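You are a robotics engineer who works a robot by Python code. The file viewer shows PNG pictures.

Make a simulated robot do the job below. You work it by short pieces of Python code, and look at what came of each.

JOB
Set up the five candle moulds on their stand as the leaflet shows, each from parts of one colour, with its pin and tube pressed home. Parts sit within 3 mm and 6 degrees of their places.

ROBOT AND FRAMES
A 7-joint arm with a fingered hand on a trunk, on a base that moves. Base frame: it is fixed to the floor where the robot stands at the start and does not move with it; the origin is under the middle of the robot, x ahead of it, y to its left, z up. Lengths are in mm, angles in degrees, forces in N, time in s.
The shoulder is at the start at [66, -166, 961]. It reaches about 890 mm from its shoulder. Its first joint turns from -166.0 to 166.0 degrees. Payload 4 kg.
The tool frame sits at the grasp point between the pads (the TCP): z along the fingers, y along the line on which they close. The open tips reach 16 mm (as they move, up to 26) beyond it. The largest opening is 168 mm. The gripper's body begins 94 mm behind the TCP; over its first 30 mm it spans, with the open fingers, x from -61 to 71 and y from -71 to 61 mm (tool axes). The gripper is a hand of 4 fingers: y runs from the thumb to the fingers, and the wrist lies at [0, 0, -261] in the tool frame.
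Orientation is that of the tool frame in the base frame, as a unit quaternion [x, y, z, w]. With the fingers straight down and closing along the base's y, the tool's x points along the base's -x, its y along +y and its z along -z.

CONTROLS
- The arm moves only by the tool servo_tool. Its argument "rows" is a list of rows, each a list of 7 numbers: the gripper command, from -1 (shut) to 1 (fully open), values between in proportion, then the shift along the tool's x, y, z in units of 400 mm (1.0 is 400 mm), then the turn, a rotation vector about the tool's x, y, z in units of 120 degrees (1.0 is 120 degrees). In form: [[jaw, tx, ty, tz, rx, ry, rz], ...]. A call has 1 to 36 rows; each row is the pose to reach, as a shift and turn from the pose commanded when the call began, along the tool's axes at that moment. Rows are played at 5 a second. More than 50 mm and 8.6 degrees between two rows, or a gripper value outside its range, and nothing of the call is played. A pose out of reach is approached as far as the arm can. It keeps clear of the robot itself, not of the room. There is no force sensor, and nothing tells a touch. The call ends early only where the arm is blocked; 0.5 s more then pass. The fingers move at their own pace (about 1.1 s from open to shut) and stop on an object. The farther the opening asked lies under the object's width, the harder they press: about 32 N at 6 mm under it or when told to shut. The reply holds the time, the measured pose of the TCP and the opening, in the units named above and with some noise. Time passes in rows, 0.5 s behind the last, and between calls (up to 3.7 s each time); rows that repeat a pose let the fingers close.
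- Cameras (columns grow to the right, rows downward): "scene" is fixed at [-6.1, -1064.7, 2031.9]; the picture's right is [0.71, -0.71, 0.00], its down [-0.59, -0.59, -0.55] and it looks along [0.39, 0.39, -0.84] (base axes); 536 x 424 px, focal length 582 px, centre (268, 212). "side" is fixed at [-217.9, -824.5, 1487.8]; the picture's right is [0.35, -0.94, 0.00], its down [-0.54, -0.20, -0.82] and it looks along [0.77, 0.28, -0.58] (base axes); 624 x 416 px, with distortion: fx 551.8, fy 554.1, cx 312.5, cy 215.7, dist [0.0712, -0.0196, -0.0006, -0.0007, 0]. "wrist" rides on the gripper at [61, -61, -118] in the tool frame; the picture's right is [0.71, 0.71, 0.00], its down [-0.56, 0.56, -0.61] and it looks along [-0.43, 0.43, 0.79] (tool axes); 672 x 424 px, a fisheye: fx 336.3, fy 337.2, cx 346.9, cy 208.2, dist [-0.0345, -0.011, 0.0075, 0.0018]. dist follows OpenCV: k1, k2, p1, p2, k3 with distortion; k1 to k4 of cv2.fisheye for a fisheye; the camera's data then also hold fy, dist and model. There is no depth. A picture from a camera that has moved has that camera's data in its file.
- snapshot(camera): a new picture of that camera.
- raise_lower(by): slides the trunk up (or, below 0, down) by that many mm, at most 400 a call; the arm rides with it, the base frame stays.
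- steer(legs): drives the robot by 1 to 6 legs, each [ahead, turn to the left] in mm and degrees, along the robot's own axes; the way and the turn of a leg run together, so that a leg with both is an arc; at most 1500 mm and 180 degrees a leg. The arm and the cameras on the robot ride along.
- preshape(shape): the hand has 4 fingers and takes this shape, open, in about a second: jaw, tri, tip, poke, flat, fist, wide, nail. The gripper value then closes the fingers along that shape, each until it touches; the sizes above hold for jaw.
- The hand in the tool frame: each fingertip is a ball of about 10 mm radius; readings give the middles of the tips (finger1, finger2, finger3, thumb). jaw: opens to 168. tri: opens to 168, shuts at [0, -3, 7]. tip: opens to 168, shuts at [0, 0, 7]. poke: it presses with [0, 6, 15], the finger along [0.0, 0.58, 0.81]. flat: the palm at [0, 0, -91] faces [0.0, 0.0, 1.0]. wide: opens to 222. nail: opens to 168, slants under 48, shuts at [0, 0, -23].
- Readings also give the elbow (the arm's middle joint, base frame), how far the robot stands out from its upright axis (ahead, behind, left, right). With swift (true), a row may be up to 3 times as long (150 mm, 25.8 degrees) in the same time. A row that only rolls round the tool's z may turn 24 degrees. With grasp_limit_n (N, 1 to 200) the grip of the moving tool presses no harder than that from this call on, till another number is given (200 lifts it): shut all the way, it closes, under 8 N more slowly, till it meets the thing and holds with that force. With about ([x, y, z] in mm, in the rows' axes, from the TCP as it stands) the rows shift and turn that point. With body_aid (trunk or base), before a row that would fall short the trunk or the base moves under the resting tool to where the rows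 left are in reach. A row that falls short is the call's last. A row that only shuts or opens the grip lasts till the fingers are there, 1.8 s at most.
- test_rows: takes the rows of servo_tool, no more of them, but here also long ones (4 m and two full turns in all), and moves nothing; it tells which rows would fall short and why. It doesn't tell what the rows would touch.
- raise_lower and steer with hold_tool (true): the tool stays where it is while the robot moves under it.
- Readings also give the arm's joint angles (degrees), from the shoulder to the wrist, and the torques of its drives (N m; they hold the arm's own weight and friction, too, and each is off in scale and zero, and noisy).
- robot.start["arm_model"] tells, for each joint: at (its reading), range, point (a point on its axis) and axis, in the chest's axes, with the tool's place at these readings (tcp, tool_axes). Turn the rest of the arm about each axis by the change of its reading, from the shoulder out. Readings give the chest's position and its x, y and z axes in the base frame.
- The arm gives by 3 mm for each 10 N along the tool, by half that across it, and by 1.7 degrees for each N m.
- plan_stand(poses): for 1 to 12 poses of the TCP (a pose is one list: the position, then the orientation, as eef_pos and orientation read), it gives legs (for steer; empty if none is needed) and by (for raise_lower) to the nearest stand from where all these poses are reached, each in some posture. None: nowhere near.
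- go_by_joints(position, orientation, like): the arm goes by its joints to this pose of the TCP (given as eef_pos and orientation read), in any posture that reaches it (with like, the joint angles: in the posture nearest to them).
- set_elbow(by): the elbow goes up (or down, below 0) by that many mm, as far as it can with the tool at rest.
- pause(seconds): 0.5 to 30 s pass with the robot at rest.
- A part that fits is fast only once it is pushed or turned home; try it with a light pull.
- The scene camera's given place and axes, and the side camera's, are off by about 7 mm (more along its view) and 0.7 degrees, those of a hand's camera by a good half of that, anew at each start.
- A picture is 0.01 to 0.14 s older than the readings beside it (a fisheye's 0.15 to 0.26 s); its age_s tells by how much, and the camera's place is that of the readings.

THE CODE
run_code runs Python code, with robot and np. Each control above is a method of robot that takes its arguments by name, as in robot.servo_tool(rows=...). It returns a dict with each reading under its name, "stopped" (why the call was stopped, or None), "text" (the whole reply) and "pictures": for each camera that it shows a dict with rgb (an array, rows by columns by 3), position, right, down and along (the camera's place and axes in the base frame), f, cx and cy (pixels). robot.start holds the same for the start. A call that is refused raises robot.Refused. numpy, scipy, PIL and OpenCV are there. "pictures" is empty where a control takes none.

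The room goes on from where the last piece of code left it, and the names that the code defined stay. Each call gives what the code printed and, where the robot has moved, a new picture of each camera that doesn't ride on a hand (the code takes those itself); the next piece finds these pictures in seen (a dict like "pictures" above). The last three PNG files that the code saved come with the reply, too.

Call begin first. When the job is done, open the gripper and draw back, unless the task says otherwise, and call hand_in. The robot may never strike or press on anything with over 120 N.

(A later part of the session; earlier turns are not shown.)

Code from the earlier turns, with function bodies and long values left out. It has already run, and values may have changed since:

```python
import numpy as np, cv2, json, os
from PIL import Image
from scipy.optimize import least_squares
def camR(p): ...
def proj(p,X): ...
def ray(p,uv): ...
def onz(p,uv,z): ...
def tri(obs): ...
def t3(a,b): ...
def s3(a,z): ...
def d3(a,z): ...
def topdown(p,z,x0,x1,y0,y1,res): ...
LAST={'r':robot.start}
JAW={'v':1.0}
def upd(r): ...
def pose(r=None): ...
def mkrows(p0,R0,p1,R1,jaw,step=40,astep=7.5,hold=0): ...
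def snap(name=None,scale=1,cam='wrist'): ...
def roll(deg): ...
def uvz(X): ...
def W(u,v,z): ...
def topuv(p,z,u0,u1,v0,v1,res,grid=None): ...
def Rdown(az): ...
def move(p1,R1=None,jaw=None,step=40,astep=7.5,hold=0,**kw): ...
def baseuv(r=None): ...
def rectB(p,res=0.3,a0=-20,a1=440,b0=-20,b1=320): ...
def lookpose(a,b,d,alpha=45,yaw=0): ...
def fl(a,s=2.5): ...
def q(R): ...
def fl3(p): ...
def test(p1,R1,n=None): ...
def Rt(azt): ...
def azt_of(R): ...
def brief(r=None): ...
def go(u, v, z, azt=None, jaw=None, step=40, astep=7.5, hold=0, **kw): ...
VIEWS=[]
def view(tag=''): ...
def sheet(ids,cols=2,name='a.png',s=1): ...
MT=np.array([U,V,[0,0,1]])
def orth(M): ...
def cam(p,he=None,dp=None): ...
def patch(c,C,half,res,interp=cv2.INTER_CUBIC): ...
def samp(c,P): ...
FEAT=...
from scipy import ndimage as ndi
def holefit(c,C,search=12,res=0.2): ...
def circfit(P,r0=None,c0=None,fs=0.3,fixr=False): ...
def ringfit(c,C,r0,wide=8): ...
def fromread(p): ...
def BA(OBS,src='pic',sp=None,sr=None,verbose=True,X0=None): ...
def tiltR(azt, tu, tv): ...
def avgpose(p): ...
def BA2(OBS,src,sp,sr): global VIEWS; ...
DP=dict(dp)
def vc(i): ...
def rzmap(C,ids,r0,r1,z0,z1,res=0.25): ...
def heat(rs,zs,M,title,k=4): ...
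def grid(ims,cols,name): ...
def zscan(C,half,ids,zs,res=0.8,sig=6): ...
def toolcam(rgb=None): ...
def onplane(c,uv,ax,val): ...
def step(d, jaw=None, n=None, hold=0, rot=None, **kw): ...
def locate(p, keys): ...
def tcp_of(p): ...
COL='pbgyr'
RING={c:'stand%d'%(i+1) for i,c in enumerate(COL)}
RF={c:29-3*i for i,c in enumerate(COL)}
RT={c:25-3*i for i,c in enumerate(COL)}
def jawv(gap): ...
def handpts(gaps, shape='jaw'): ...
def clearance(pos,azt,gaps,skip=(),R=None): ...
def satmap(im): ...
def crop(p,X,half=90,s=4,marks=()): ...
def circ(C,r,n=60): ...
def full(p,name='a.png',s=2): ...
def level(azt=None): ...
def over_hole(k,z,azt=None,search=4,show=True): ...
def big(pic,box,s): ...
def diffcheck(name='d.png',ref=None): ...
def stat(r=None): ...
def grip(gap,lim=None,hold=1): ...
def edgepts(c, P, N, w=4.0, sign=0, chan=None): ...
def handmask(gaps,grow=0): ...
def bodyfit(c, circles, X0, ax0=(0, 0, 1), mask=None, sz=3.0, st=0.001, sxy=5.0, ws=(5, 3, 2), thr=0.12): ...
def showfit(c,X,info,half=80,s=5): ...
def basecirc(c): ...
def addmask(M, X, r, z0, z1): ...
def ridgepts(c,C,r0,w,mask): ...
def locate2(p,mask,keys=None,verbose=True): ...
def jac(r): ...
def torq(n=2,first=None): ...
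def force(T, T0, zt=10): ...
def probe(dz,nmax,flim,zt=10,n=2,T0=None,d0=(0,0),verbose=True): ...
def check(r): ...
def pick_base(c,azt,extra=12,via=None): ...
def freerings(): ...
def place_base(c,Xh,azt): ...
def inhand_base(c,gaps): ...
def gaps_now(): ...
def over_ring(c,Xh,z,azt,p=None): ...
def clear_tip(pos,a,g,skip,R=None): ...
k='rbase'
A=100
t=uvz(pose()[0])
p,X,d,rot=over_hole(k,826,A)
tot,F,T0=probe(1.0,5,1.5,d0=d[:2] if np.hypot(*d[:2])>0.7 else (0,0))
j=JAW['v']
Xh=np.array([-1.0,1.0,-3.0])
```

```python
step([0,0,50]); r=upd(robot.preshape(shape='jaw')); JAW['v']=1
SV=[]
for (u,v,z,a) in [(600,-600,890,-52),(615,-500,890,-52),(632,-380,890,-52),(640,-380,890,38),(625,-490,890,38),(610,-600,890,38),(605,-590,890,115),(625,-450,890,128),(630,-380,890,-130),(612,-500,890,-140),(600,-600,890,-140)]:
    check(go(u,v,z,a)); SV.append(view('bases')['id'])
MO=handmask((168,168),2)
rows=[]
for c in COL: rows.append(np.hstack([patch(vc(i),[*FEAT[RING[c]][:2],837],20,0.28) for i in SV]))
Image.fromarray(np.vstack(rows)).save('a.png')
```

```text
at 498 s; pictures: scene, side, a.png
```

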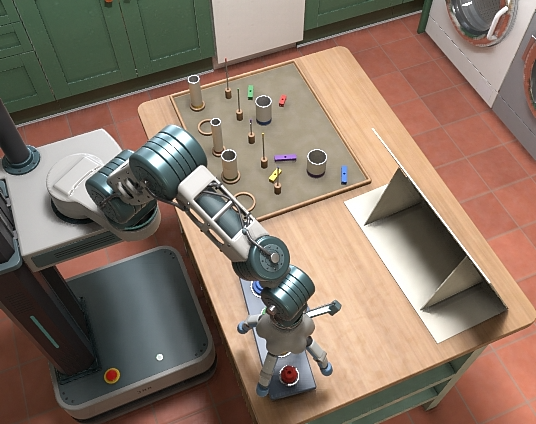

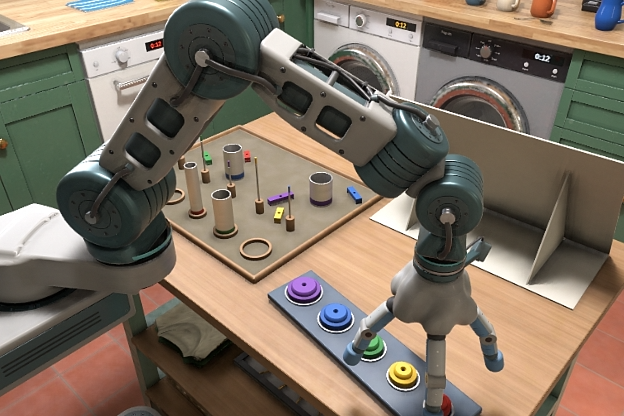

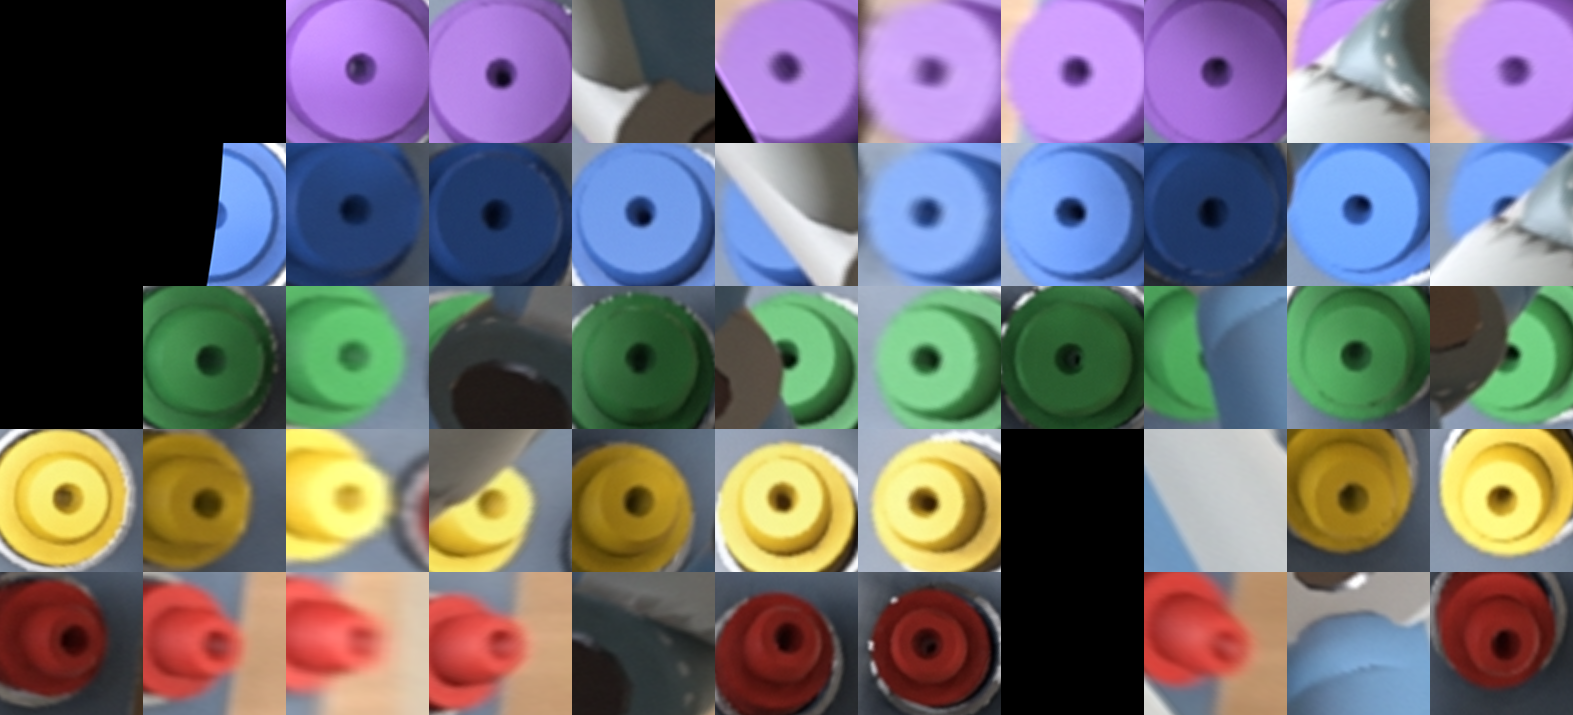

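```python
def funnelfit(c,C,r0=4.1,excl=None,its=(2.2,1.3,1.2)):
    C=np.array(C,float); th=np.radians(np.arange(0,360,7.5)); D=np.stack([np.cos(th),np.sin(th),0*th],1)
    for w in its:
        rs=np.arange(r0-w-0.6,r0+w+0.6,0.05); I=samp(c,C+D[:,None,:]*rs[None,:,None])
        if np.isnan(I).any(): return None,0,0
        g=ndi.gaussian_filter1d(I.sum(2),5,axis=1,order=1,mode='nearest')*20/(I.sum(2)[:,-8:].mean()+5); g[:,abs(rs-r0)>w]=0
        g=g*np.exp(-0.5*((rs-r0)/w)**2); j=g.argmax(1); s=g.max(1); ok=s>0.04
        if excl is not None: ok&=~excl(C+D*r0)
        P=(C+D*rs[j][:,None])[ok,:2]
        if len(P)<12: return None,0,0
        x=least_squares(lambda x:np.r_[np.linalg.norm(P-x[:2],axis=1)-x[2],(x[2]-r0)*2],[C[0],C[1],r0],loss='cauchy',f_scale=0.25).x; C[:2]=x[:2]
    e=np.linalg.norm(P-x[:2],axis=1)-x[2]
    return C,x[2],float((abs(e)<0.35).sum()/len(th))
goodb={'p':[2,3,5,7,8,10],'b':[2,3,4,6,7,8,9],'g':[1,2,4,6,7,9],'y':[0,1,4,5,6,9,10],'r':[0,1,5,6,10]}
OBS2=[]
for c in COL:
    FEAT[c+'hole']=np.array([*FEAT[RING[c]][:2],837.]); s=[]
    for j in goodb[c]:
        i=SV[j]; c_=vc(i); X,rr,qq=funnelfit(c_,FEAT[c+'hole'])
        if X is None: continue
        s.append((j,(X-FEAT[c+'hole'])[:2].round(1).tolist(),round(float(rr),2),round(qq,2)))
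        if qq>0.6: OBS2.append((i,c+'hole',proj(c_,X)[0]))
    print(c,s)
def BAfix(OBS,sp=0.5,sr=0.05):
    ks=sorted({o[1] for o in OBS}); vs=sorted({o[0] for o in OBS}); P={i:avgpose(VIEWS[i]) for i in vs}; sc=np.array([1,1,1,1e-3,1e-3,1e-3])
    x0=np.concatenate([FEAT[k] for k in ks]+[np.zeros(6*len(vs))]); byv={i:[o for o in OBS if o[0]==i] for i in vs}
    un=lambda x:({k:x[3*j:3*j+3] for j,k in enumerate(ks)},{i:x[3*len(ks)+6*j:][:6]*sc for j,i in enumerate(vs)})
    def f(x):
        X,dp=un(x); e=[(proj(cam(P[i],None,dp[i]),[X[o[1]] for o in byv[i]])-np.array([o[2] for o in byv[i]])).ravel()/0.2 for i in vs]
        return np.concatenate(e+[dp[i]/([sp]*3+[np.radians(sr)]*3) for i in vs])
    s=least_squares(f,x0,loss='soft_l1',f_scale=2); print('rms px %.2f'%np.sqrt(np.mean((f(s.x)[:2*len(OBS)]*.2)**2))); return un(s.x)
X,dp=BAfix(OBS2); FEAT.update(X); DP.update(dp)
for c in COL: print(c,FEAT[c+'hole'],(FEAT[c+'hole']-FEAT[RING[c]])[:2])
```

```text
p [(2, [0.7, -1.0], 4.27, 1.0), (3, [-0.6, -0.1], 4.13, 1.0), (5, [1.0, 0.2], 4.08, 0.98), (7, [-0.1, -0.8], 4.0, 0.96), (8, [-0.3, -0.3], 4.14, 1.0), (10, [0.0, -3.3], 4.06, 0.96)]
b [(2, [1.4, 0.5], 4.19, 0.98), (3, [-0.1, 0.9], 4.14, 1.0), (4, [0.8, 0.9], 4.15, 1.0), (6, [0.4, 1.0], 4.09, 0.92), (7, [0.5, 0.6], 4.11, 1.0), (8, [0.4, 0.5], 4.14, 0.96), (9, [1.3, 0.3], 4.11, 1.0)]
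g [(1, [-0.9, 0.9], 4.22, 1.0), (2, [0.2, 1.0], 4.15, 0.98), (4, [-0.2, 0.7], 4.19, 0.9), (6, [-0.6, 0.8], 3.97, 1.0), (7, [-0.4, 0.6], 4.3, 0.83), (9, [0.4, 0.6], 4.22, 1.0)]
y [(0, [0.5, 0.9], 4.23, 1.0), (1, [-0.9, 1.8], 4.09, 0.98), (4, [-0.3, 1.2], 4.15, 1.0), (5, [0.9, 1.1], 4.06, 1.0), (6, [-0.5, 1.7], 4.08, 1.0), (9, [0.4, 1.3], 4.17, 1.0), (10, [-0.2, -0.1], 4.13, 0.98)]
r [(0, [0.8, -1.0], 4.05, 0.98), (1, [-0.6, -0.6], 4.12, 0.81), (5, [1.5, -0.8], 4.12, 0.94), (6, [-0.1, 0.6], 4.36, 0.98), (10, [-0.5, -1.3], 4.13, 0.94)]
rms px 0.07
p [ 639.43 -338.95  836.91] [ 0.07 -0.63]
b [ 628.41 -420.95  836.84] [0.71 0.48]
g [ 616.69 -498.03  836.8 ] [-0.29  0.51]
y [ 606.88 -568.64  836.89] [-0.22  1.14]
r [ 598.09 -635.36  837.91] [ 0.07 -0.13]
at 498 s; pictures: none, as the robot has not moved
```

```python
ims_=[]
for c in 'ry':
    for j in {'r':[0,5,6,10],'y':[0,5,6,10]}[c]:
        i=SV[j]; c_=vc(i); H=FEAT[c+'hole']
        im=patch(c_,[FEAT[RING[c]][0],FEAT[RING[c]][1],828.9],26,0.13); im=(255*(im/255.)**0.6).astype(np.uint8)
        cv2.circle(im,(200,200),int(round(RF[c]/0.13)),(255,255,255),1); ims_.append(im)
grid(ims_,4,'a.png')
```

```text
at 498 s; pictures: a.png
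```

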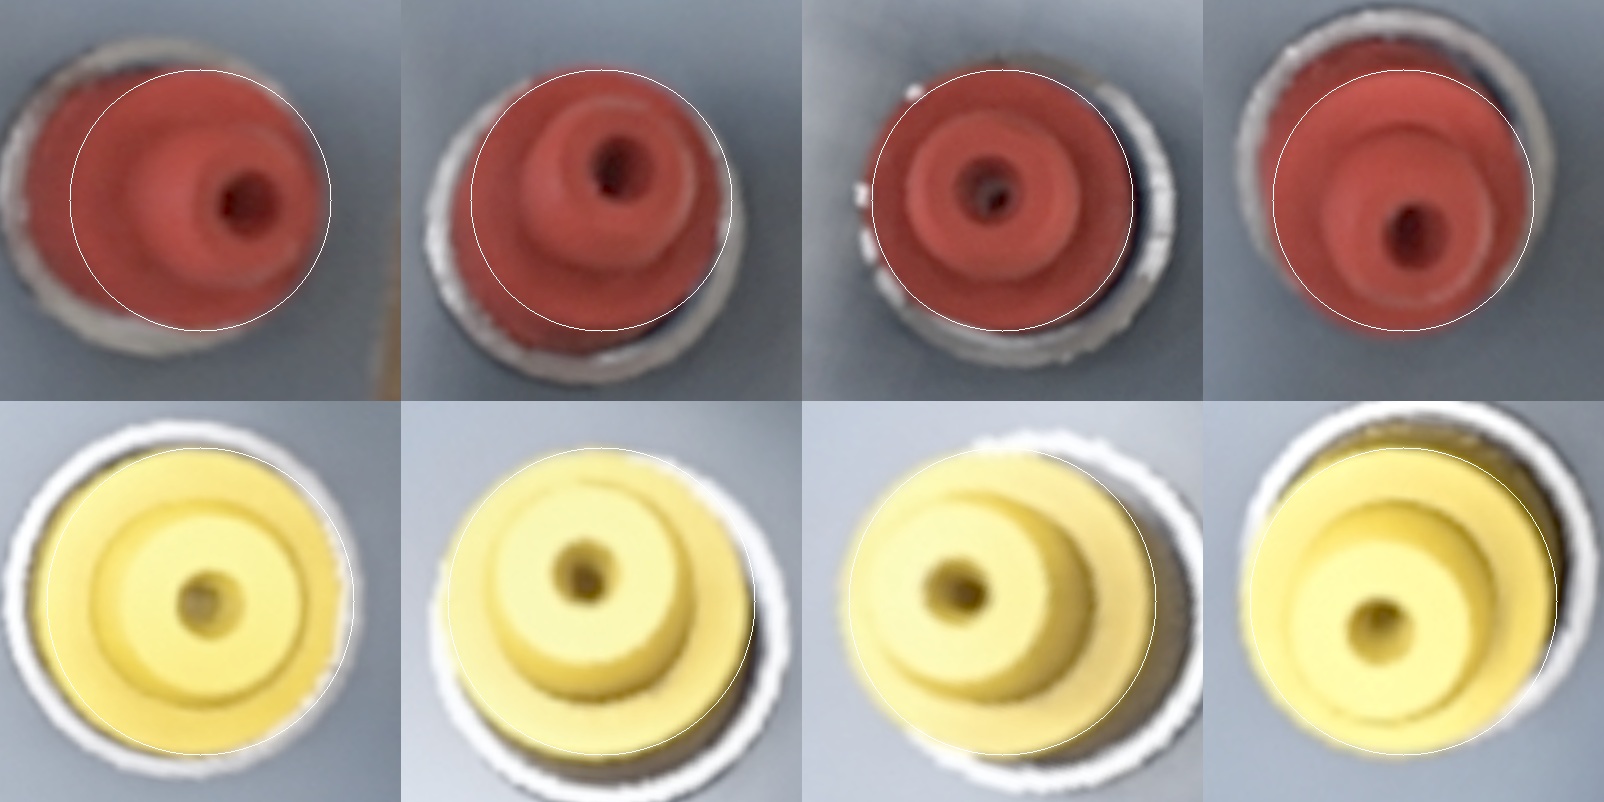

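```python
def locate_holes(p,cols,verbose=True,sp=1.0):
    pa=avgpose(p); c0=cam(pa); ob=[]; M=handmask(gaps_now(),2)
    for c in cols:
        q=proj(c0,circ(FEAT[c+'hole'],6,8))
        if not((q>[3,3]).all() and (q<[668,380]).all()): continue
        q=np.round(q).astype(int)
        if (M[q[:,1],q[:,0]]<9000).any(): continue
        X,rr,qq=funnelfit(c0,FEAT[c+'hole'])
        if X is not None and qq>0.6: ob.append((c,proj(c0,X)[0]))
    if not ob: print('  no holes seen'); return 0
    sc=np.array([1,1,1,1e-3,1e-3,1e-3])
    f=lambda x:np.concatenate([(proj(cam(pa,None,x*sc),[FEAT[o[0]+'hole'] for o in ob])-[o[1] for o in ob]).ravel()/0.2,x[:3]/(0.6*sp),x[3:]/1.0])
    x=least_squares(f,np.zeros(6)).x; DP[p['id']]=x*sc
    if verbose: print('  holes',[o[0] for o in ob],'dp',x[:3],'res px',(f(x)[:-6]*.2).round(1))
    return len(ob)
T=FEAT['stand5']; A=128
check(go(T[0],T[1],890,-20)); A=115; check(go(T[0],T[1],885,A,jaw=jawv(46)))
for z in (860,840):
    p=view('fix'); locate_holes(p,'pbgy'); t,Rw=tcp_of(p); d=np.array([T[0]-t[0],T[1]+0.5-t[1],z-t[2]]); print(t,d); check(step(d,rot=level(A),n=2))
p=view('fix'); locate_holes(p,'pbgy'); t,Rw=tcp_of(p); print(t)
tot,F,T0=probe(1.0,8,1.5)
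step([0,0,0.3*F[2]+0.3]); grip(24,6); p=view('fix'); locate_holes(p,'pbgy'); t,Rw=tcp_of(p); print(t)
X,rr,qq=funnelfit(vc(p),[T[0],T[1],837.4]); print(X-T,rr,qq,force(torq(2),T0)); full(p)
```

```text
holes ['p', 'b'] dp [ 0.15 -0.1  -0.14] res px [ 0.1 -0.  -0.1  0. ]
[ 598.69 -636.52  886.37] [ -0.67   1.8  -26.37]
  holes ['b', 'g'] dp [0.81 0.11 0.34] res px [-0.1 -0.  -0.   0.1]
[ 597.87 -634.2   859.79] [  0.15  -0.52 -19.79]
  holes ['g', 'y'] dp [ 0.79 -0.1   0.11] res px [-0. -0. -0.  0.]
[ 598.46 -634.54  840.13]
  down 1.0 z 839.4 F [-0.1   0.2   0.32] gap 46.6 [6.9, 7.3, 6.9, 7.1]
  down 2.0 z 838.5 F [-0.15  0.15  0.29] gap 46.6 [6.9, 7.3, 6.9, 7.1]
  down 3.0 z 836.3 F [-0.17  0.11  0.03] gap 46.6 [6.9, 7.3, 6.9, 7.1]
  down 4.0 z 835.9 F [-0.1   0.12  0.05] gap 46.6 [6.9, 7.3, 6.9, 7.1]
  down 5.0 z 835.4 F [-0.12  0.13  0.25] gap 46.6 [6.9, 7.3, 6.9, 7.1]
  down 6.0 z 835.0 F [-0.47  0.27  1.66] gap 46.6 [6.9, 7.3, 6.9, 7.1]
  z 834.3 gap 33.9 tips [[23.4, 0.2, 5.8], [-0.3, 23.9, 5.4], [-24.1, 0.3, 5.8], [0.4, -25.4, 6.3]] tq [-15.74, -6.23, -0.06, 0.02] 
  holes ['g', 'y'] dp [0.15 0.47 0.5 ] res px [-0.  -0.   0.   0.1]
[ 598.77 -635.35  834.77]
[ 1.07 -0.56 17.43] 4.343960333743963 1.0 [-0.73 -0.01  0.67]
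at 519 s; pictures: scene, side, a.png
```

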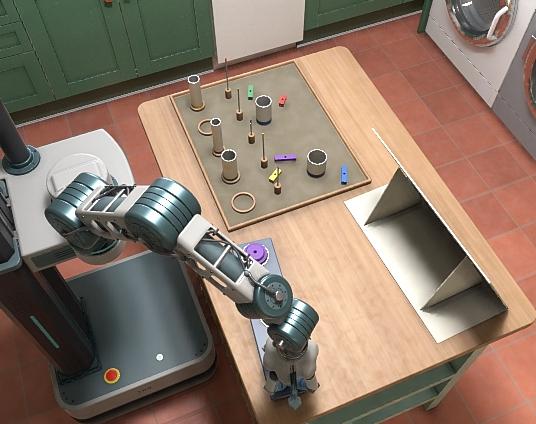

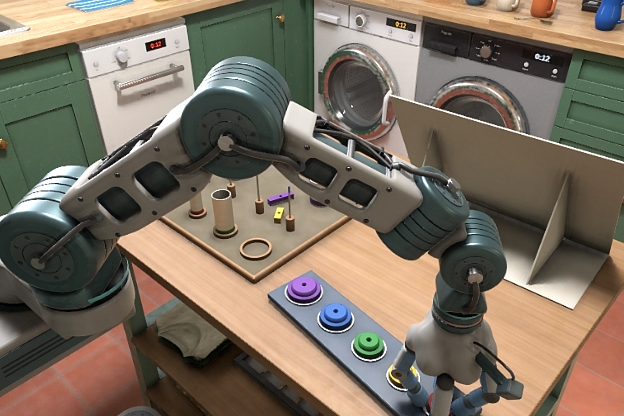

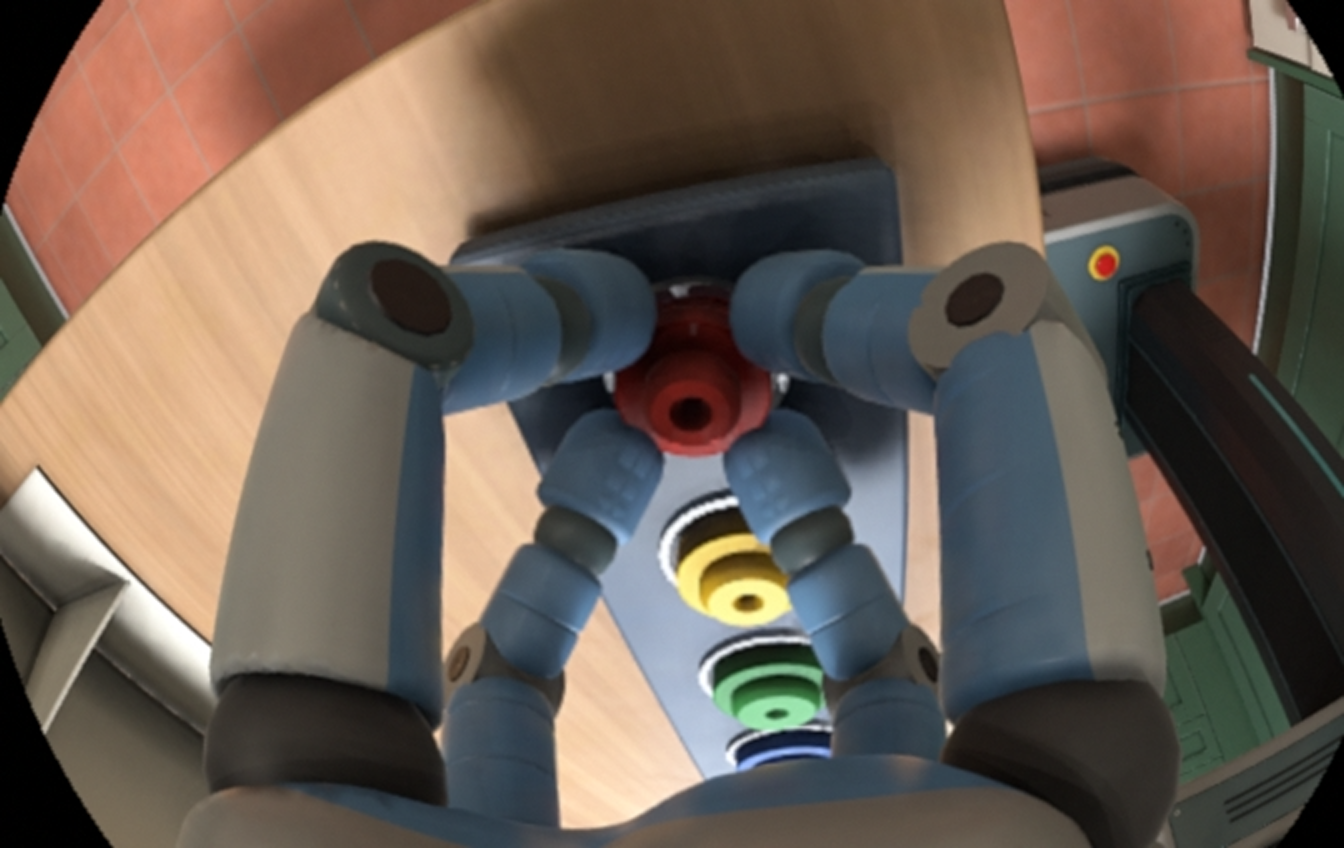

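```python
step([-0.8,0,-0.8]); print(force(torq(2),T0)); grip(24,2,hold=0); grip(46); step([0,0,12],n=2); step([0,0,43],n=2,jaw=1)
SV2=[]
for (u,v,z,a) in [(605,-590,890,115),(610,-600,890,38),(600,-600,890,-52),(600,-600,890,-140)]:
    check(go(u,v,z,a)); SV2.append(view('bases')['id'])
OBS2=[o for o in OBS2 if o[1]!='rhole']
for i in SV2:
    for c in 'gyr':
        c_=vc(i); q=np.round(proj(c_,circ(FEAT[c+'hole'],6,8))).astype(int)
        if not((q>3).all() and (q<[668,380]).all()) or (MO[q[:,1],q[:,0]]<9000).any(): continue
        X,rr,qq=funnelfit(c_,FEAT[c+'hole'])
        if X is not None and qq>0.7: OBS2.append((i,c+'hole',proj(c_,X)[0]))
X,dp=BAfix(OBS2); FEAT.update(X); DP.update(dp)
for c in COL: print(c,FEAT[c+'hole'],(FEAT[c+'hole']-FEAT[RING[c]])[:2])
ims_=[]
for i in SV2:
    im=patch(vc(i),[*FEAT['rhole'][:2],828.9],26,0.13); im=(255*(im/255.)**0.6).astype(np.uint8)
    cv2.circle(im,(200,200),int(round(17/0.13)),(255,255,255),1); ims_.append(im)
grid(ims_,4,'a.png')
```

```text
[ 0.3  -0.32  1.61]
  z 833.8 gap 34.9 tips [[23.4, 0.2, 5.8], [-0.6, 24.4, 5.4], [-24.1, 0.3, 5.8], [0.4, -25.4, 6.3]] tq [-14.94, -5.79, -0.01, -0.03] 
  z 834.0 gap 46.3 tips [[31.0, -0.9, 7.0], [0.3, 30.6, 5.9], [-31.3, -0.2, 6.4], [0.3, -32.1, 5.8]] tq [-16.18, -6.14, 0.07, 0.02] 
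rms px 0.07
p [ 639.42 -338.92  836.83] [ 0.06 -0.6 ]
b [ 628.4  -420.96  836.74] [0.7  0.47]
g [ 616.68 -498.08  836.69] [-0.3   0.46]
y [ 606.85 -568.72  836.8 ] [-0.25  1.06]
r [ 598.03 -635.31  836.76] [ 0.02 -0.09]
at 535 s; pictures: scene, side, a.png
```

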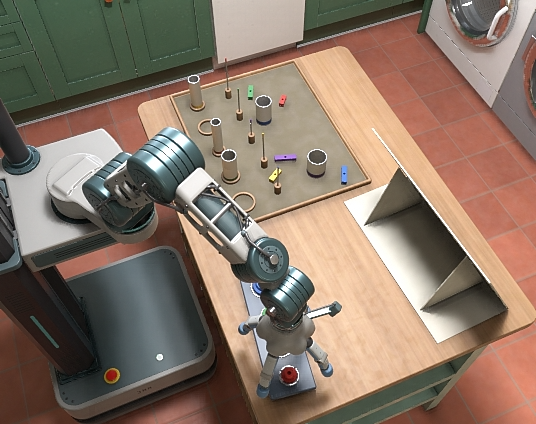

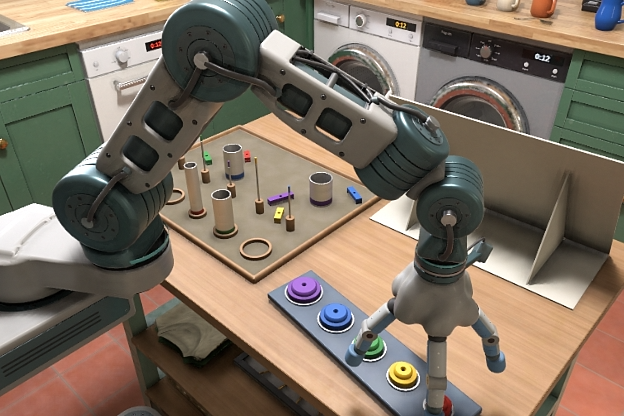

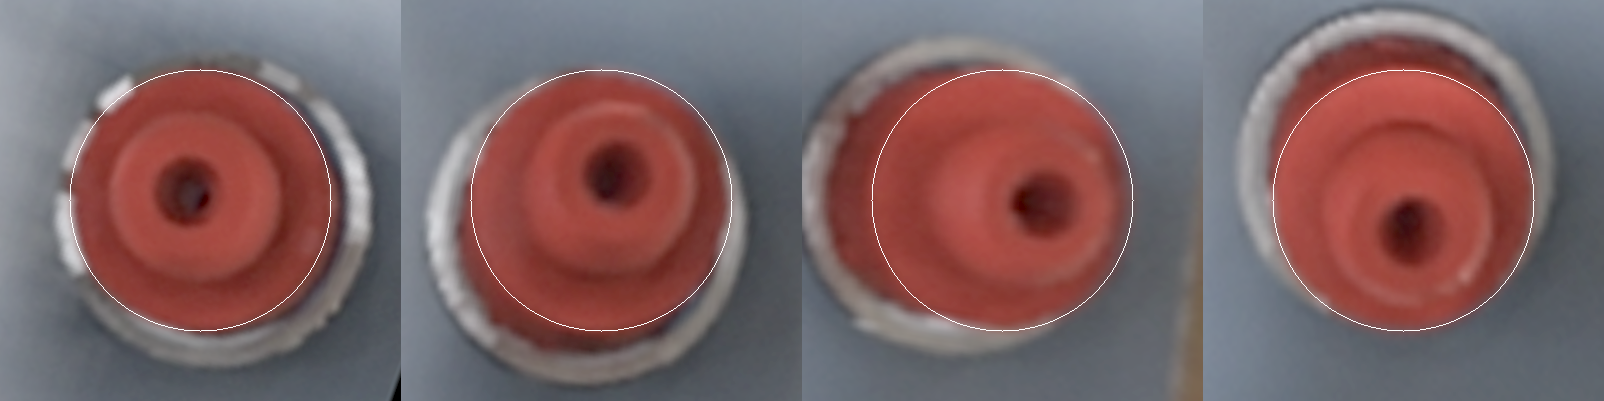

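```python
def discfit(c,C,r0=9.0,w=2.5,mask=None):
    # outer edge of a holder's top face
    C=np.array(C,float); th=np.radians(np.arange(0,360,6)); D=np.stack([np.cos(th),np.sin(th),0*th],1)
    for w in (w,1.2):
        rs=np.arange(r0-w-0.6,r0+w+0.6,0.05); I=np.nan_to_num(samp(c,C+D[:,None,:]*rs[None,:,None]))
        f=I[...,0]-0.5*I[...,2]
        g=-ndi.gaussian_filter1d(f,6,axis=1,order=1,mode='nearest')*20/(f[:,:10].mean()+5); g[:,abs(rs-r0)>w]=0
        j=g.argmax(1); ok=g.max(1)>0.04
        if mask is not None:
            q=np.clip(np.round(proj(c,C+D*r0)).astype(int),0,[671,423]); ok&=mask[q[:,1],q[:,0]]>9000
        P=(C+D*rs[j][:,None])[ok,:2]
        if len(P)<12: return None,0,0
        x=least_squares(lambda x:np.r_[np.linalg.norm(P-x[:2],axis=1)-x[2],(x[2]-r0)*3],[C[0],C[1],r0],loss='cauchy',f_scale=0.25).x; C[:2]=x[:2]
    e=np.linalg.norm(P-x[:2],axis=1)-x[2]
    return C,x[2],float((abs(e)<0.4).sum()/len(th))
def over_holder(c,z,azt):
    p=view(c+'pin'); H=FEAT[c+'holder']; X,rr,qq=discfit(vc(p),H,mask=handmask(gaps_now(),0)); t,Rw=tcp_of(p)
    if X is None or qq<0.3: print('  holder not seen',qq); X=H
    d=np.array([X[0]-t[0],X[1]-t[1],z-t[2]]); rot=level(azt)
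    print(' view',p['id'],'holder-map',(X-H)[:2],'r %.2f q %.2f'%(rr,qq),'tcp',t,'need',d,'rot',rot); return p,X,d,rot
def gaps_now():
    f=LAST['r']['fingertips']; g=LAST['r']['finger_gap']
    return (g,g) if LAST['r']['shape']=='jaw' else (2*((f[0][0]-f[2][0])/2-9.5),g)
for c in COL:
    z={'p':883,'b':893,'g':898,'y':903,'r':908}[c]
    print(c,[(a,*clearance([*FEAT[c+'holder'][:2],z],a,(30,30),[c+'pin',c+'holder'])) for a in (-45,0,45,90)])
c='p'; H=FEAT['pholder']; A=-45
t=uvz(pose()[0]); check(go(t[0],t[1],1000,-100)); check(go(660,-350,1010,A,jaw=jawv(36))); check(go(H[0],H[1],1010,A)); check(step([0,0,-70],n=3))
p,X,d,rot=over_holder(c,915,A); check(step(d,rot=rot,n=2))
p,X,d,rot=over_holder(c,883,A); full(p)
```

```text
p [(-45, 19.2, 'btube'), (0, 12.7, 'rtube'), (45, 19.2, 'btube'), (90, 12.7, 'rtube')]
b [(-45, 47.2, 'ypin'), (0, 18.2, 'ypin'), (45, 47.2, 'ypin'), (90, 18.2, 'ypin')]
g [(-45, 13.9, 'btube'), (0, 15.9, 'btube'), (45, 13.9, 'btube'), (90, 15.9, 'btube')]
y [(-45, 46.0, 'gtube'), (0, 32.2, 'gtube'), (45, 46.0, 'gtube'), (90, 32.2, 'gtube')]
r [(-45, 46.0, 'ytube'), (0, 29.0, 'ytube'), (45, 46.0, 'ytube'), (90, 29.0, 'ytube')]
 view 112 holder-map [0.6  1.69] r 8.86 q 0.62 tcp [765.88   5.52 942.  ] need [ -0.33   0.77 -27.  ] rot [-0.36  0.34  0.07]
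 view 113 holder-map [0.7  1.87] r 8.96 q 0.47 tcp [765.43   6.   913.76] need [  0.22   0.47 -30.76] rot [ 0.21 -0.01  0.11]
at 544 s; pictures: scene, side, a.png
```

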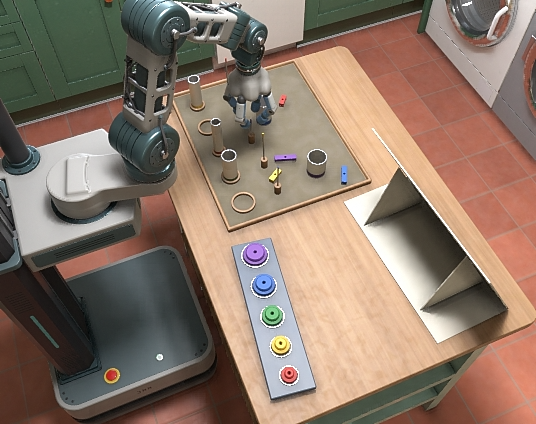

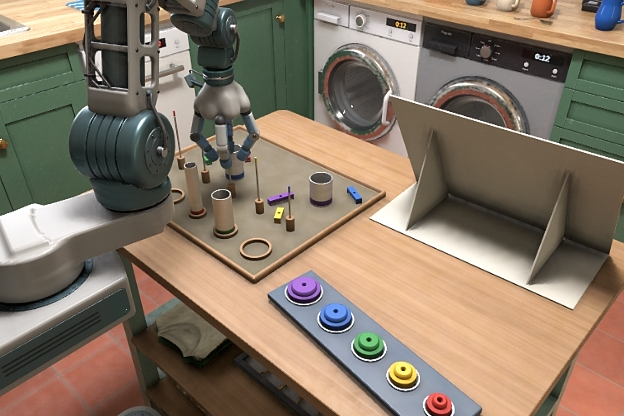

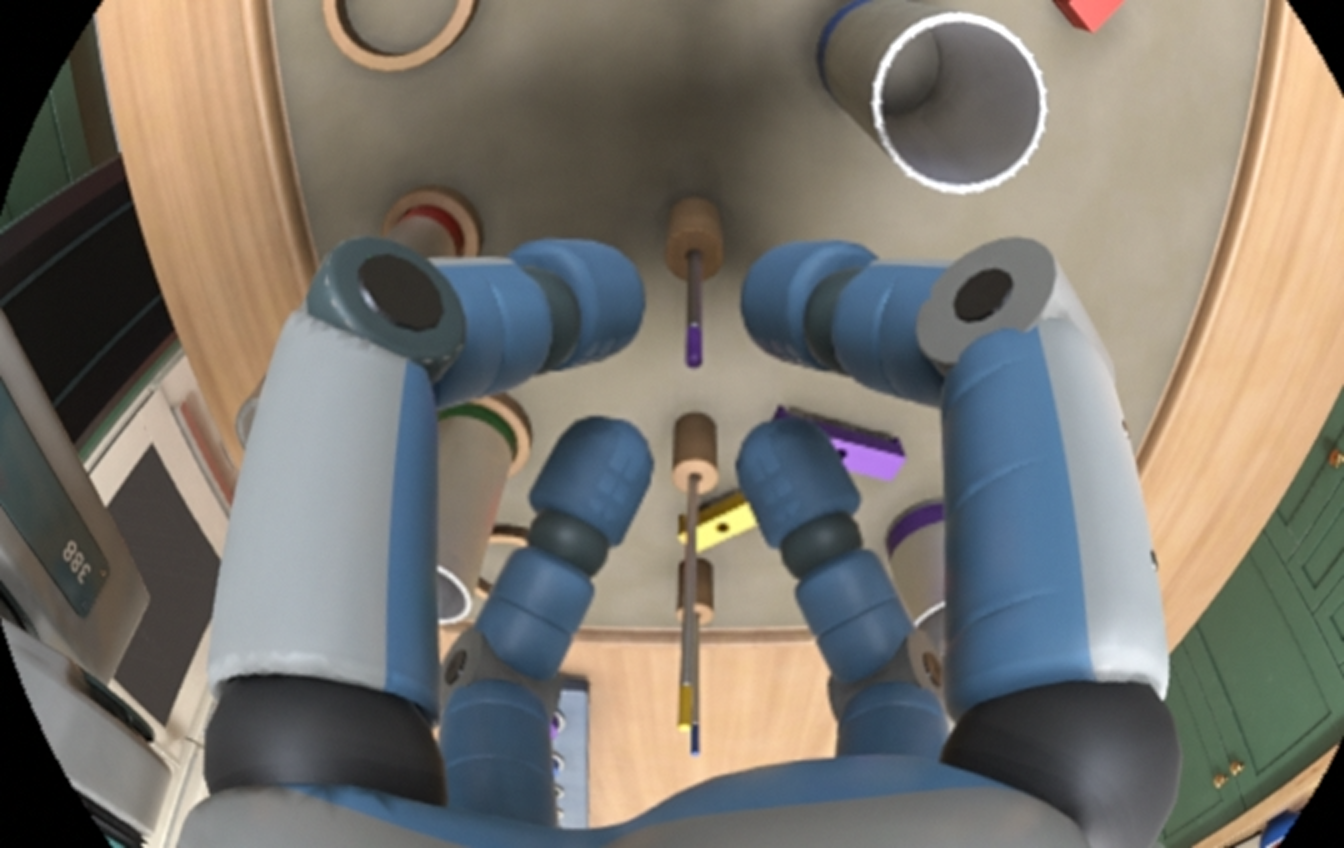

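```python
for i in (112,113):
    c_=vc(i)
    X,rr,qq=ringfit(c_,FEAT['btube top_'],21,3); print('btube',X-FEAT['btube top_'],rr,qq)
    X,rr,qq=discfit(c_,FEAT['yholder']); print('yholder',X-FEAT['yholder'],rr,qq)
    print('pbar',holefit(c_,FEAT['pbar'],3)[0]-FEAT['pbar'],'ybar',holefit(c_,FEAT['ybar'],3)[0]-FEAT['ybar'])
p=VIEWS[113]
im1=crop(p,(FEAT['pholder']+FEAT['ppin'])/2,55,8,[(circ(FEAT['pholder'],9),(255,255,255)),(circ(FEAT['ppin'],1.5,12),(255,255,0))])
im2=crop(VIEWS[112],(FEAT['pholder']+FEAT['ppin'])/2,55,8,[(circ(FEAT['pholder'],9),(255,255,255)),(circ(FEAT['ppin'],1.5,12),(255,255,0))])
grid([im1,im2],2,'b.png')
```

```text
btube [0.7 0.8 0. ] 21.094213446861094 0.8666666666666667
yholder [0.66 0.54 0.  ] 8.898873225391393 0.75
pbar [0.63 0.57 0.  ] ybar [0.5  0.62 0.  ]
btube [0.46 0.43 0.  ] 20.960427473520646 0.9444444444444444
yholder [0.64 0.42 0.  ] 8.806244445338248 0.7
pbar [0.25 0.79 0.  ] ybar [0.57 0.88 0.  ]
at 544 s; pictures: b.png
```

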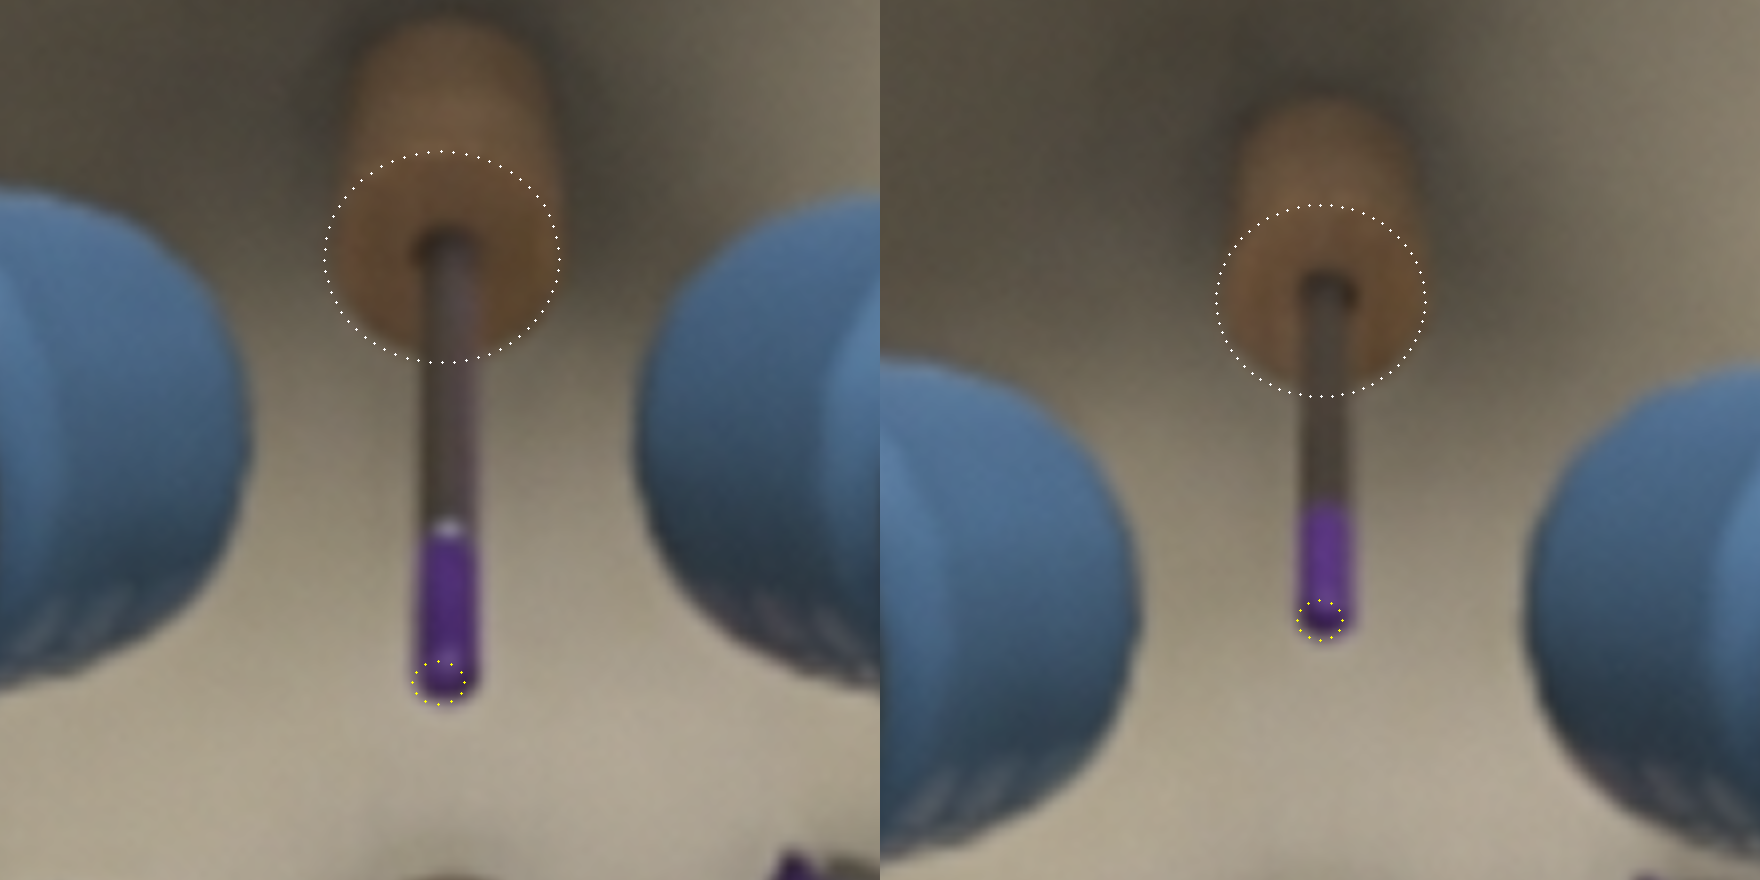

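```python
for k in list(FEAT):
    if k[1:] in('holder','pin','bar','tube top_'): FEAT[k]=FEAT[k]+[0.5,0.55,0]
def locate_tray(p,verbose=True,skip=()):
    pa=avgpose(p); c0=cam(pa); ob=[]; M=handmask(gaps_now(),2)
    def vis(X,r):
        q=proj(c0,circ(X,r,10))
        if not((q>[3,3]).all() and (q<[668,370]).all()): return False
        q=np.round(q).astype(int); return (M[q[:,1],q[:,0]]>9000).mean()>0.85
    for c in COL:
        k=c+'bar'
        if k not in GONE and k not in skip and vis(FEAT[k],5):
            X,qq=holefit(c0,FEAT[k],2.5)
            if X is not None and qq>0.5: ob.append((k,proj(c0,X)[0]))
        k=c+'holder'
        if k not in skip and vis(FEAT[k],9):
            X,rr,qq=discfit(c0,FEAT[k],mask=M)
            if X is not None and qq>0.66: ob.append((k,proj(c0,X)[0]))
        k=c+'tube top_'
        if c in 'pb' and c+'tube' not in GONE and vis(FEAT[k],RT[c]):
            X,rr,qq=ringfit(c0,FEAT[k],RT[c]-1,3)
            if qq>0.7: ob.append((k,proj(c0,X)[0]))
    if not ob: print('  nothing seen'); return 0
    sc=np.array([1,1,1,1e-3,1e-3,1e-3])
    f=lambda x:np.concatenate([(proj(cam(pa,None,x*sc),[FEAT[o[0]] for o in ob])-[o[1] for o in ob]).ravel()/0.45,x[:3]/0.6,x[3:]/1.0])
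    x=least_squares(f,np.zeros(6),loss='soft_l1').x; DP[p['id']]=x*sc
    if verbose: print('  tray',[o[0][:4] for o in ob],'dp',x[:3],'max res px %.1f'%abs(f(x)[:-6]*.45).max())
    return len(ob)
GONE=set()
def over_xy(X,z,azt,tag='',skip=()):
    p=view(tag); locate_tray(p,skip=skip); t,Rw=tcp_of(p); d=np.array([X[0]-t[0],X[1]-t[1],z-t[2]]); rot=level(azt)
    print(' view',p['id'],'tcp',t,'need',d,'rot',rot); return p,d,rot
H=FEAT['pholder']
p,d,rot=over_xy(H,883,A,skip=['pholder']); check(step(d,rot=rot,n=3))
p,d,rot=over_xy(H,883,A,skip=['pholder'])
if np.hypot(*d[:2])>0.6: step([d[0],d[1],0])
grip(20); p=view(); a1=crop(p,[H[0],H[1],876],80,5)
T0=torq(3); grip(0,15,hold=2); print(force(torq(3),T0)); stat(); p=view(); a2=crop(p,[H[0],H[1],876],80,5); grid([a1,a2],2,'b.png'); locate_tray(p,skip=['pholder']); print(tcp_of(p)[0])
```

```text
tray ['btub', 'ybar', 'yhol'] dp [0.06 0.21 0.14] max res px 0.2
 view 114 tcp [765.42   6.13 913.95] need [  0.03  -0.98 -30.95] rot [ 0.21 -0.    0.12]
  tray ['btub', 'ybar', 'yhol'] dp [ 0.29  1.18 -1.27] max res px 0.4
 view 115 tcp [765.64   6.21 883.3 ] need [-0.19 -1.06 -0.3 ] rot [ 0.19 -0.02  0.07]
  z 883.7 gap 21.2 tips [[16.7, 0.3, 4.5], [0.1, 16.9, 5.5], [-17.3, -0.6, 6.1], [-0.8, -19.3, 6.0]] tq [-10.32, -5.7, 0.02, 0.1] 
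  z 883.6 gap 0.0 tips [[8.9, -0.6, 7.7], [-1.0, 9.9, 7.0], [-8.4, 0.2, 6.2], [0.1, -7.2, 6.9]] tq [-10.43, -5.69, 0.07, 0.05] 
[-0.2   0.02 -0.14]
  z 883.6 gap 0.0 tips [[8.9, -0.6, 7.7], [-1.0, 9.9, 7.0], [-8.4, 0.2, 6.2], [0.1, -7.2, 6.9]] tq [-10.31, -5.68, 0.07, 0.0] 
  tray ['btub'] dp [-0.33  0.06 -0.17] max res px 0.1
[765.23   5.3  883.3 ]
at 553 s; pictures: scene, side, b.png
```

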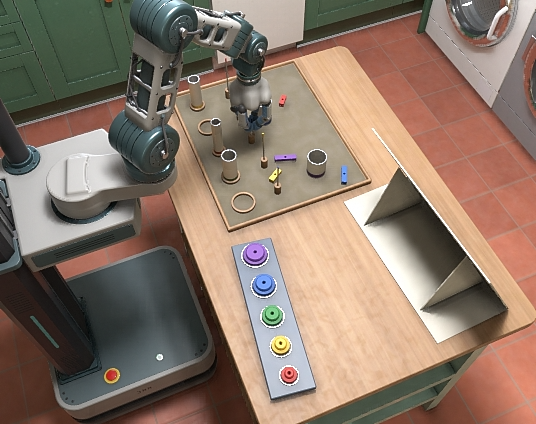

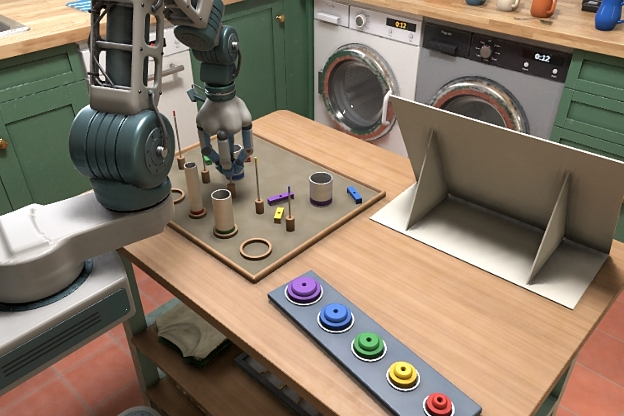

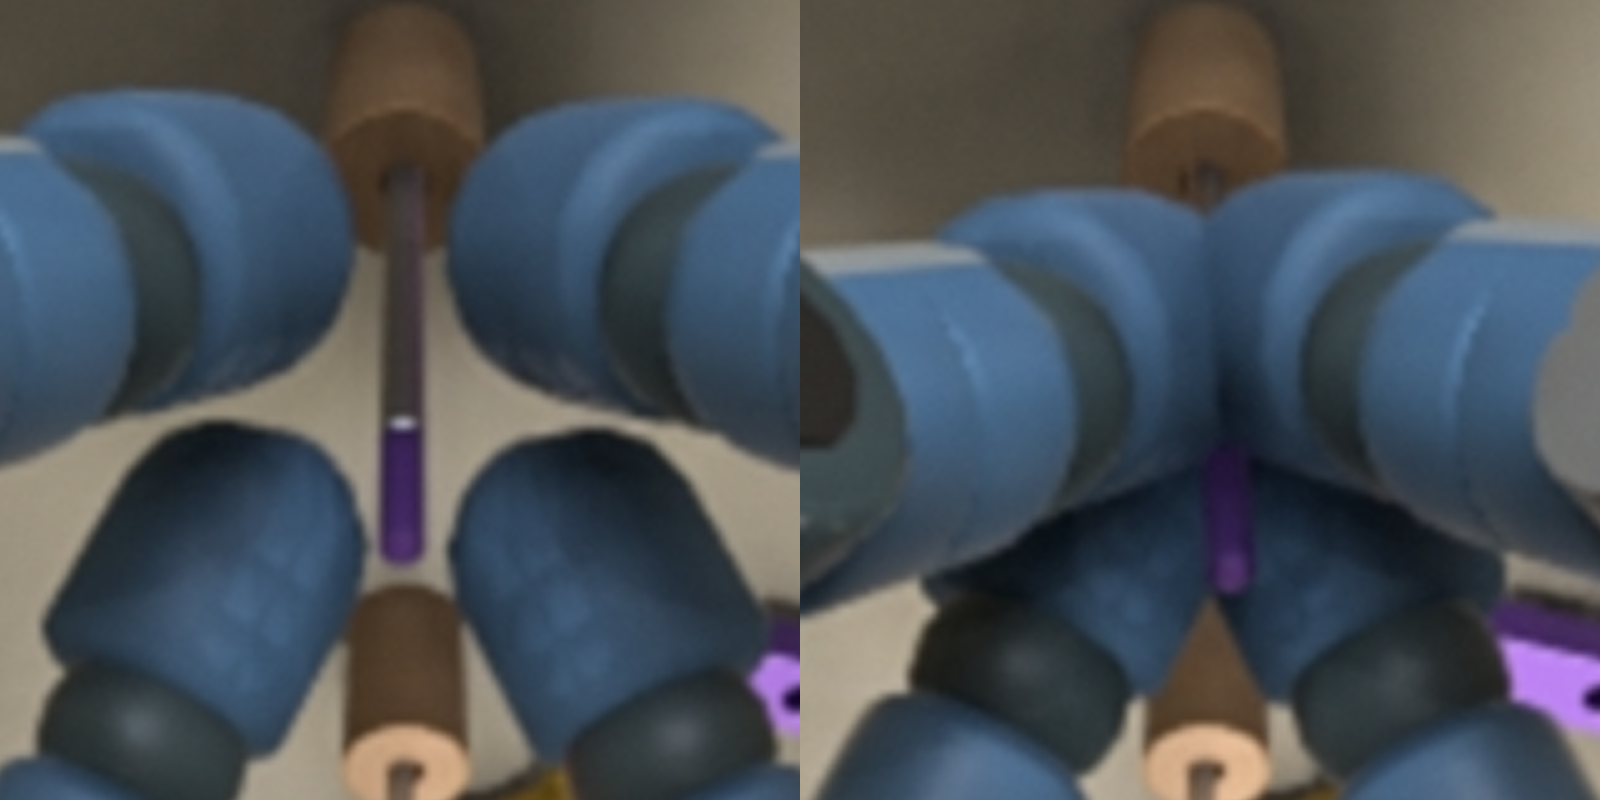

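```python
def tool2table(v): return MT@pose()[1].apply(v)
step(tool2table([0.4,-2.9,0])); print(force(torq(3),T0)); p=view(); locate_tray(p,skip=['pholder']); t0,Rw=tcp_of(p); print(t0)
a1=crop(p,[H[0],H[1],876],80,5,[(circ([H[0],H[1],894.6],2,16),(255,255,0))])
for dz in (5,10,10,12): step([0,0,dz]); print(force(torq(2),T0))
step([0,0,40],n=2); p=view('pin held'); stat()
tc=toolcam(p['rgb']); 
def tcrop(p,X,half=80,s=5,marks=()):
    tc=toolcam(p['rgb']); uv=proj(tc,X)[0]; M=np.array([[s,0,half*s-uv[0]*s],[0,s,half*s-uv[1]*s]],float)
    im=cv2.warpAffine((255*(p['rgb']/255.)**0.7).astype(np.uint8),M,(2*half*s,2*half*s),flags=cv2.INTER_CUBIC)
    for P,colr in marks:
        for x,y in proj(tc,P)@M[:,:2].T+M[:,2]: cv2.circle(im,(int(round(x)),int(round(y))),1,colr,-1)
    return im
a2=tcrop(p,[0,0,25],80,5,[([[0,0,z] for z in range(-20,101,10)],(255,255,0))]); grid([a1,a2],2,'b.png')
```

```text
[ 0.08 -0.31 -0.07]
  tray ['btub'] dp [-0.25  0.86 -0.26] max res px 0.1
[763.62   7.05 883.58]
[ 0.06 -0.29  0.27]
[ 0.25 -0.38  0.15]
[ 0.08 -0.28 -0.14]
[-0.13 -0.09 -0.36]
  z 960.7 gap 0.0 tips [[8.6, -0.2, 6.8], [-0.6, 10.2, 6.9], [-8.4, 0.2, 6.2], [0.1, -7.2, 6.9]] tq [-9.07, -6.48, 0.07, 0.03]
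at 562 s; pictures: scene, side, b.png
```

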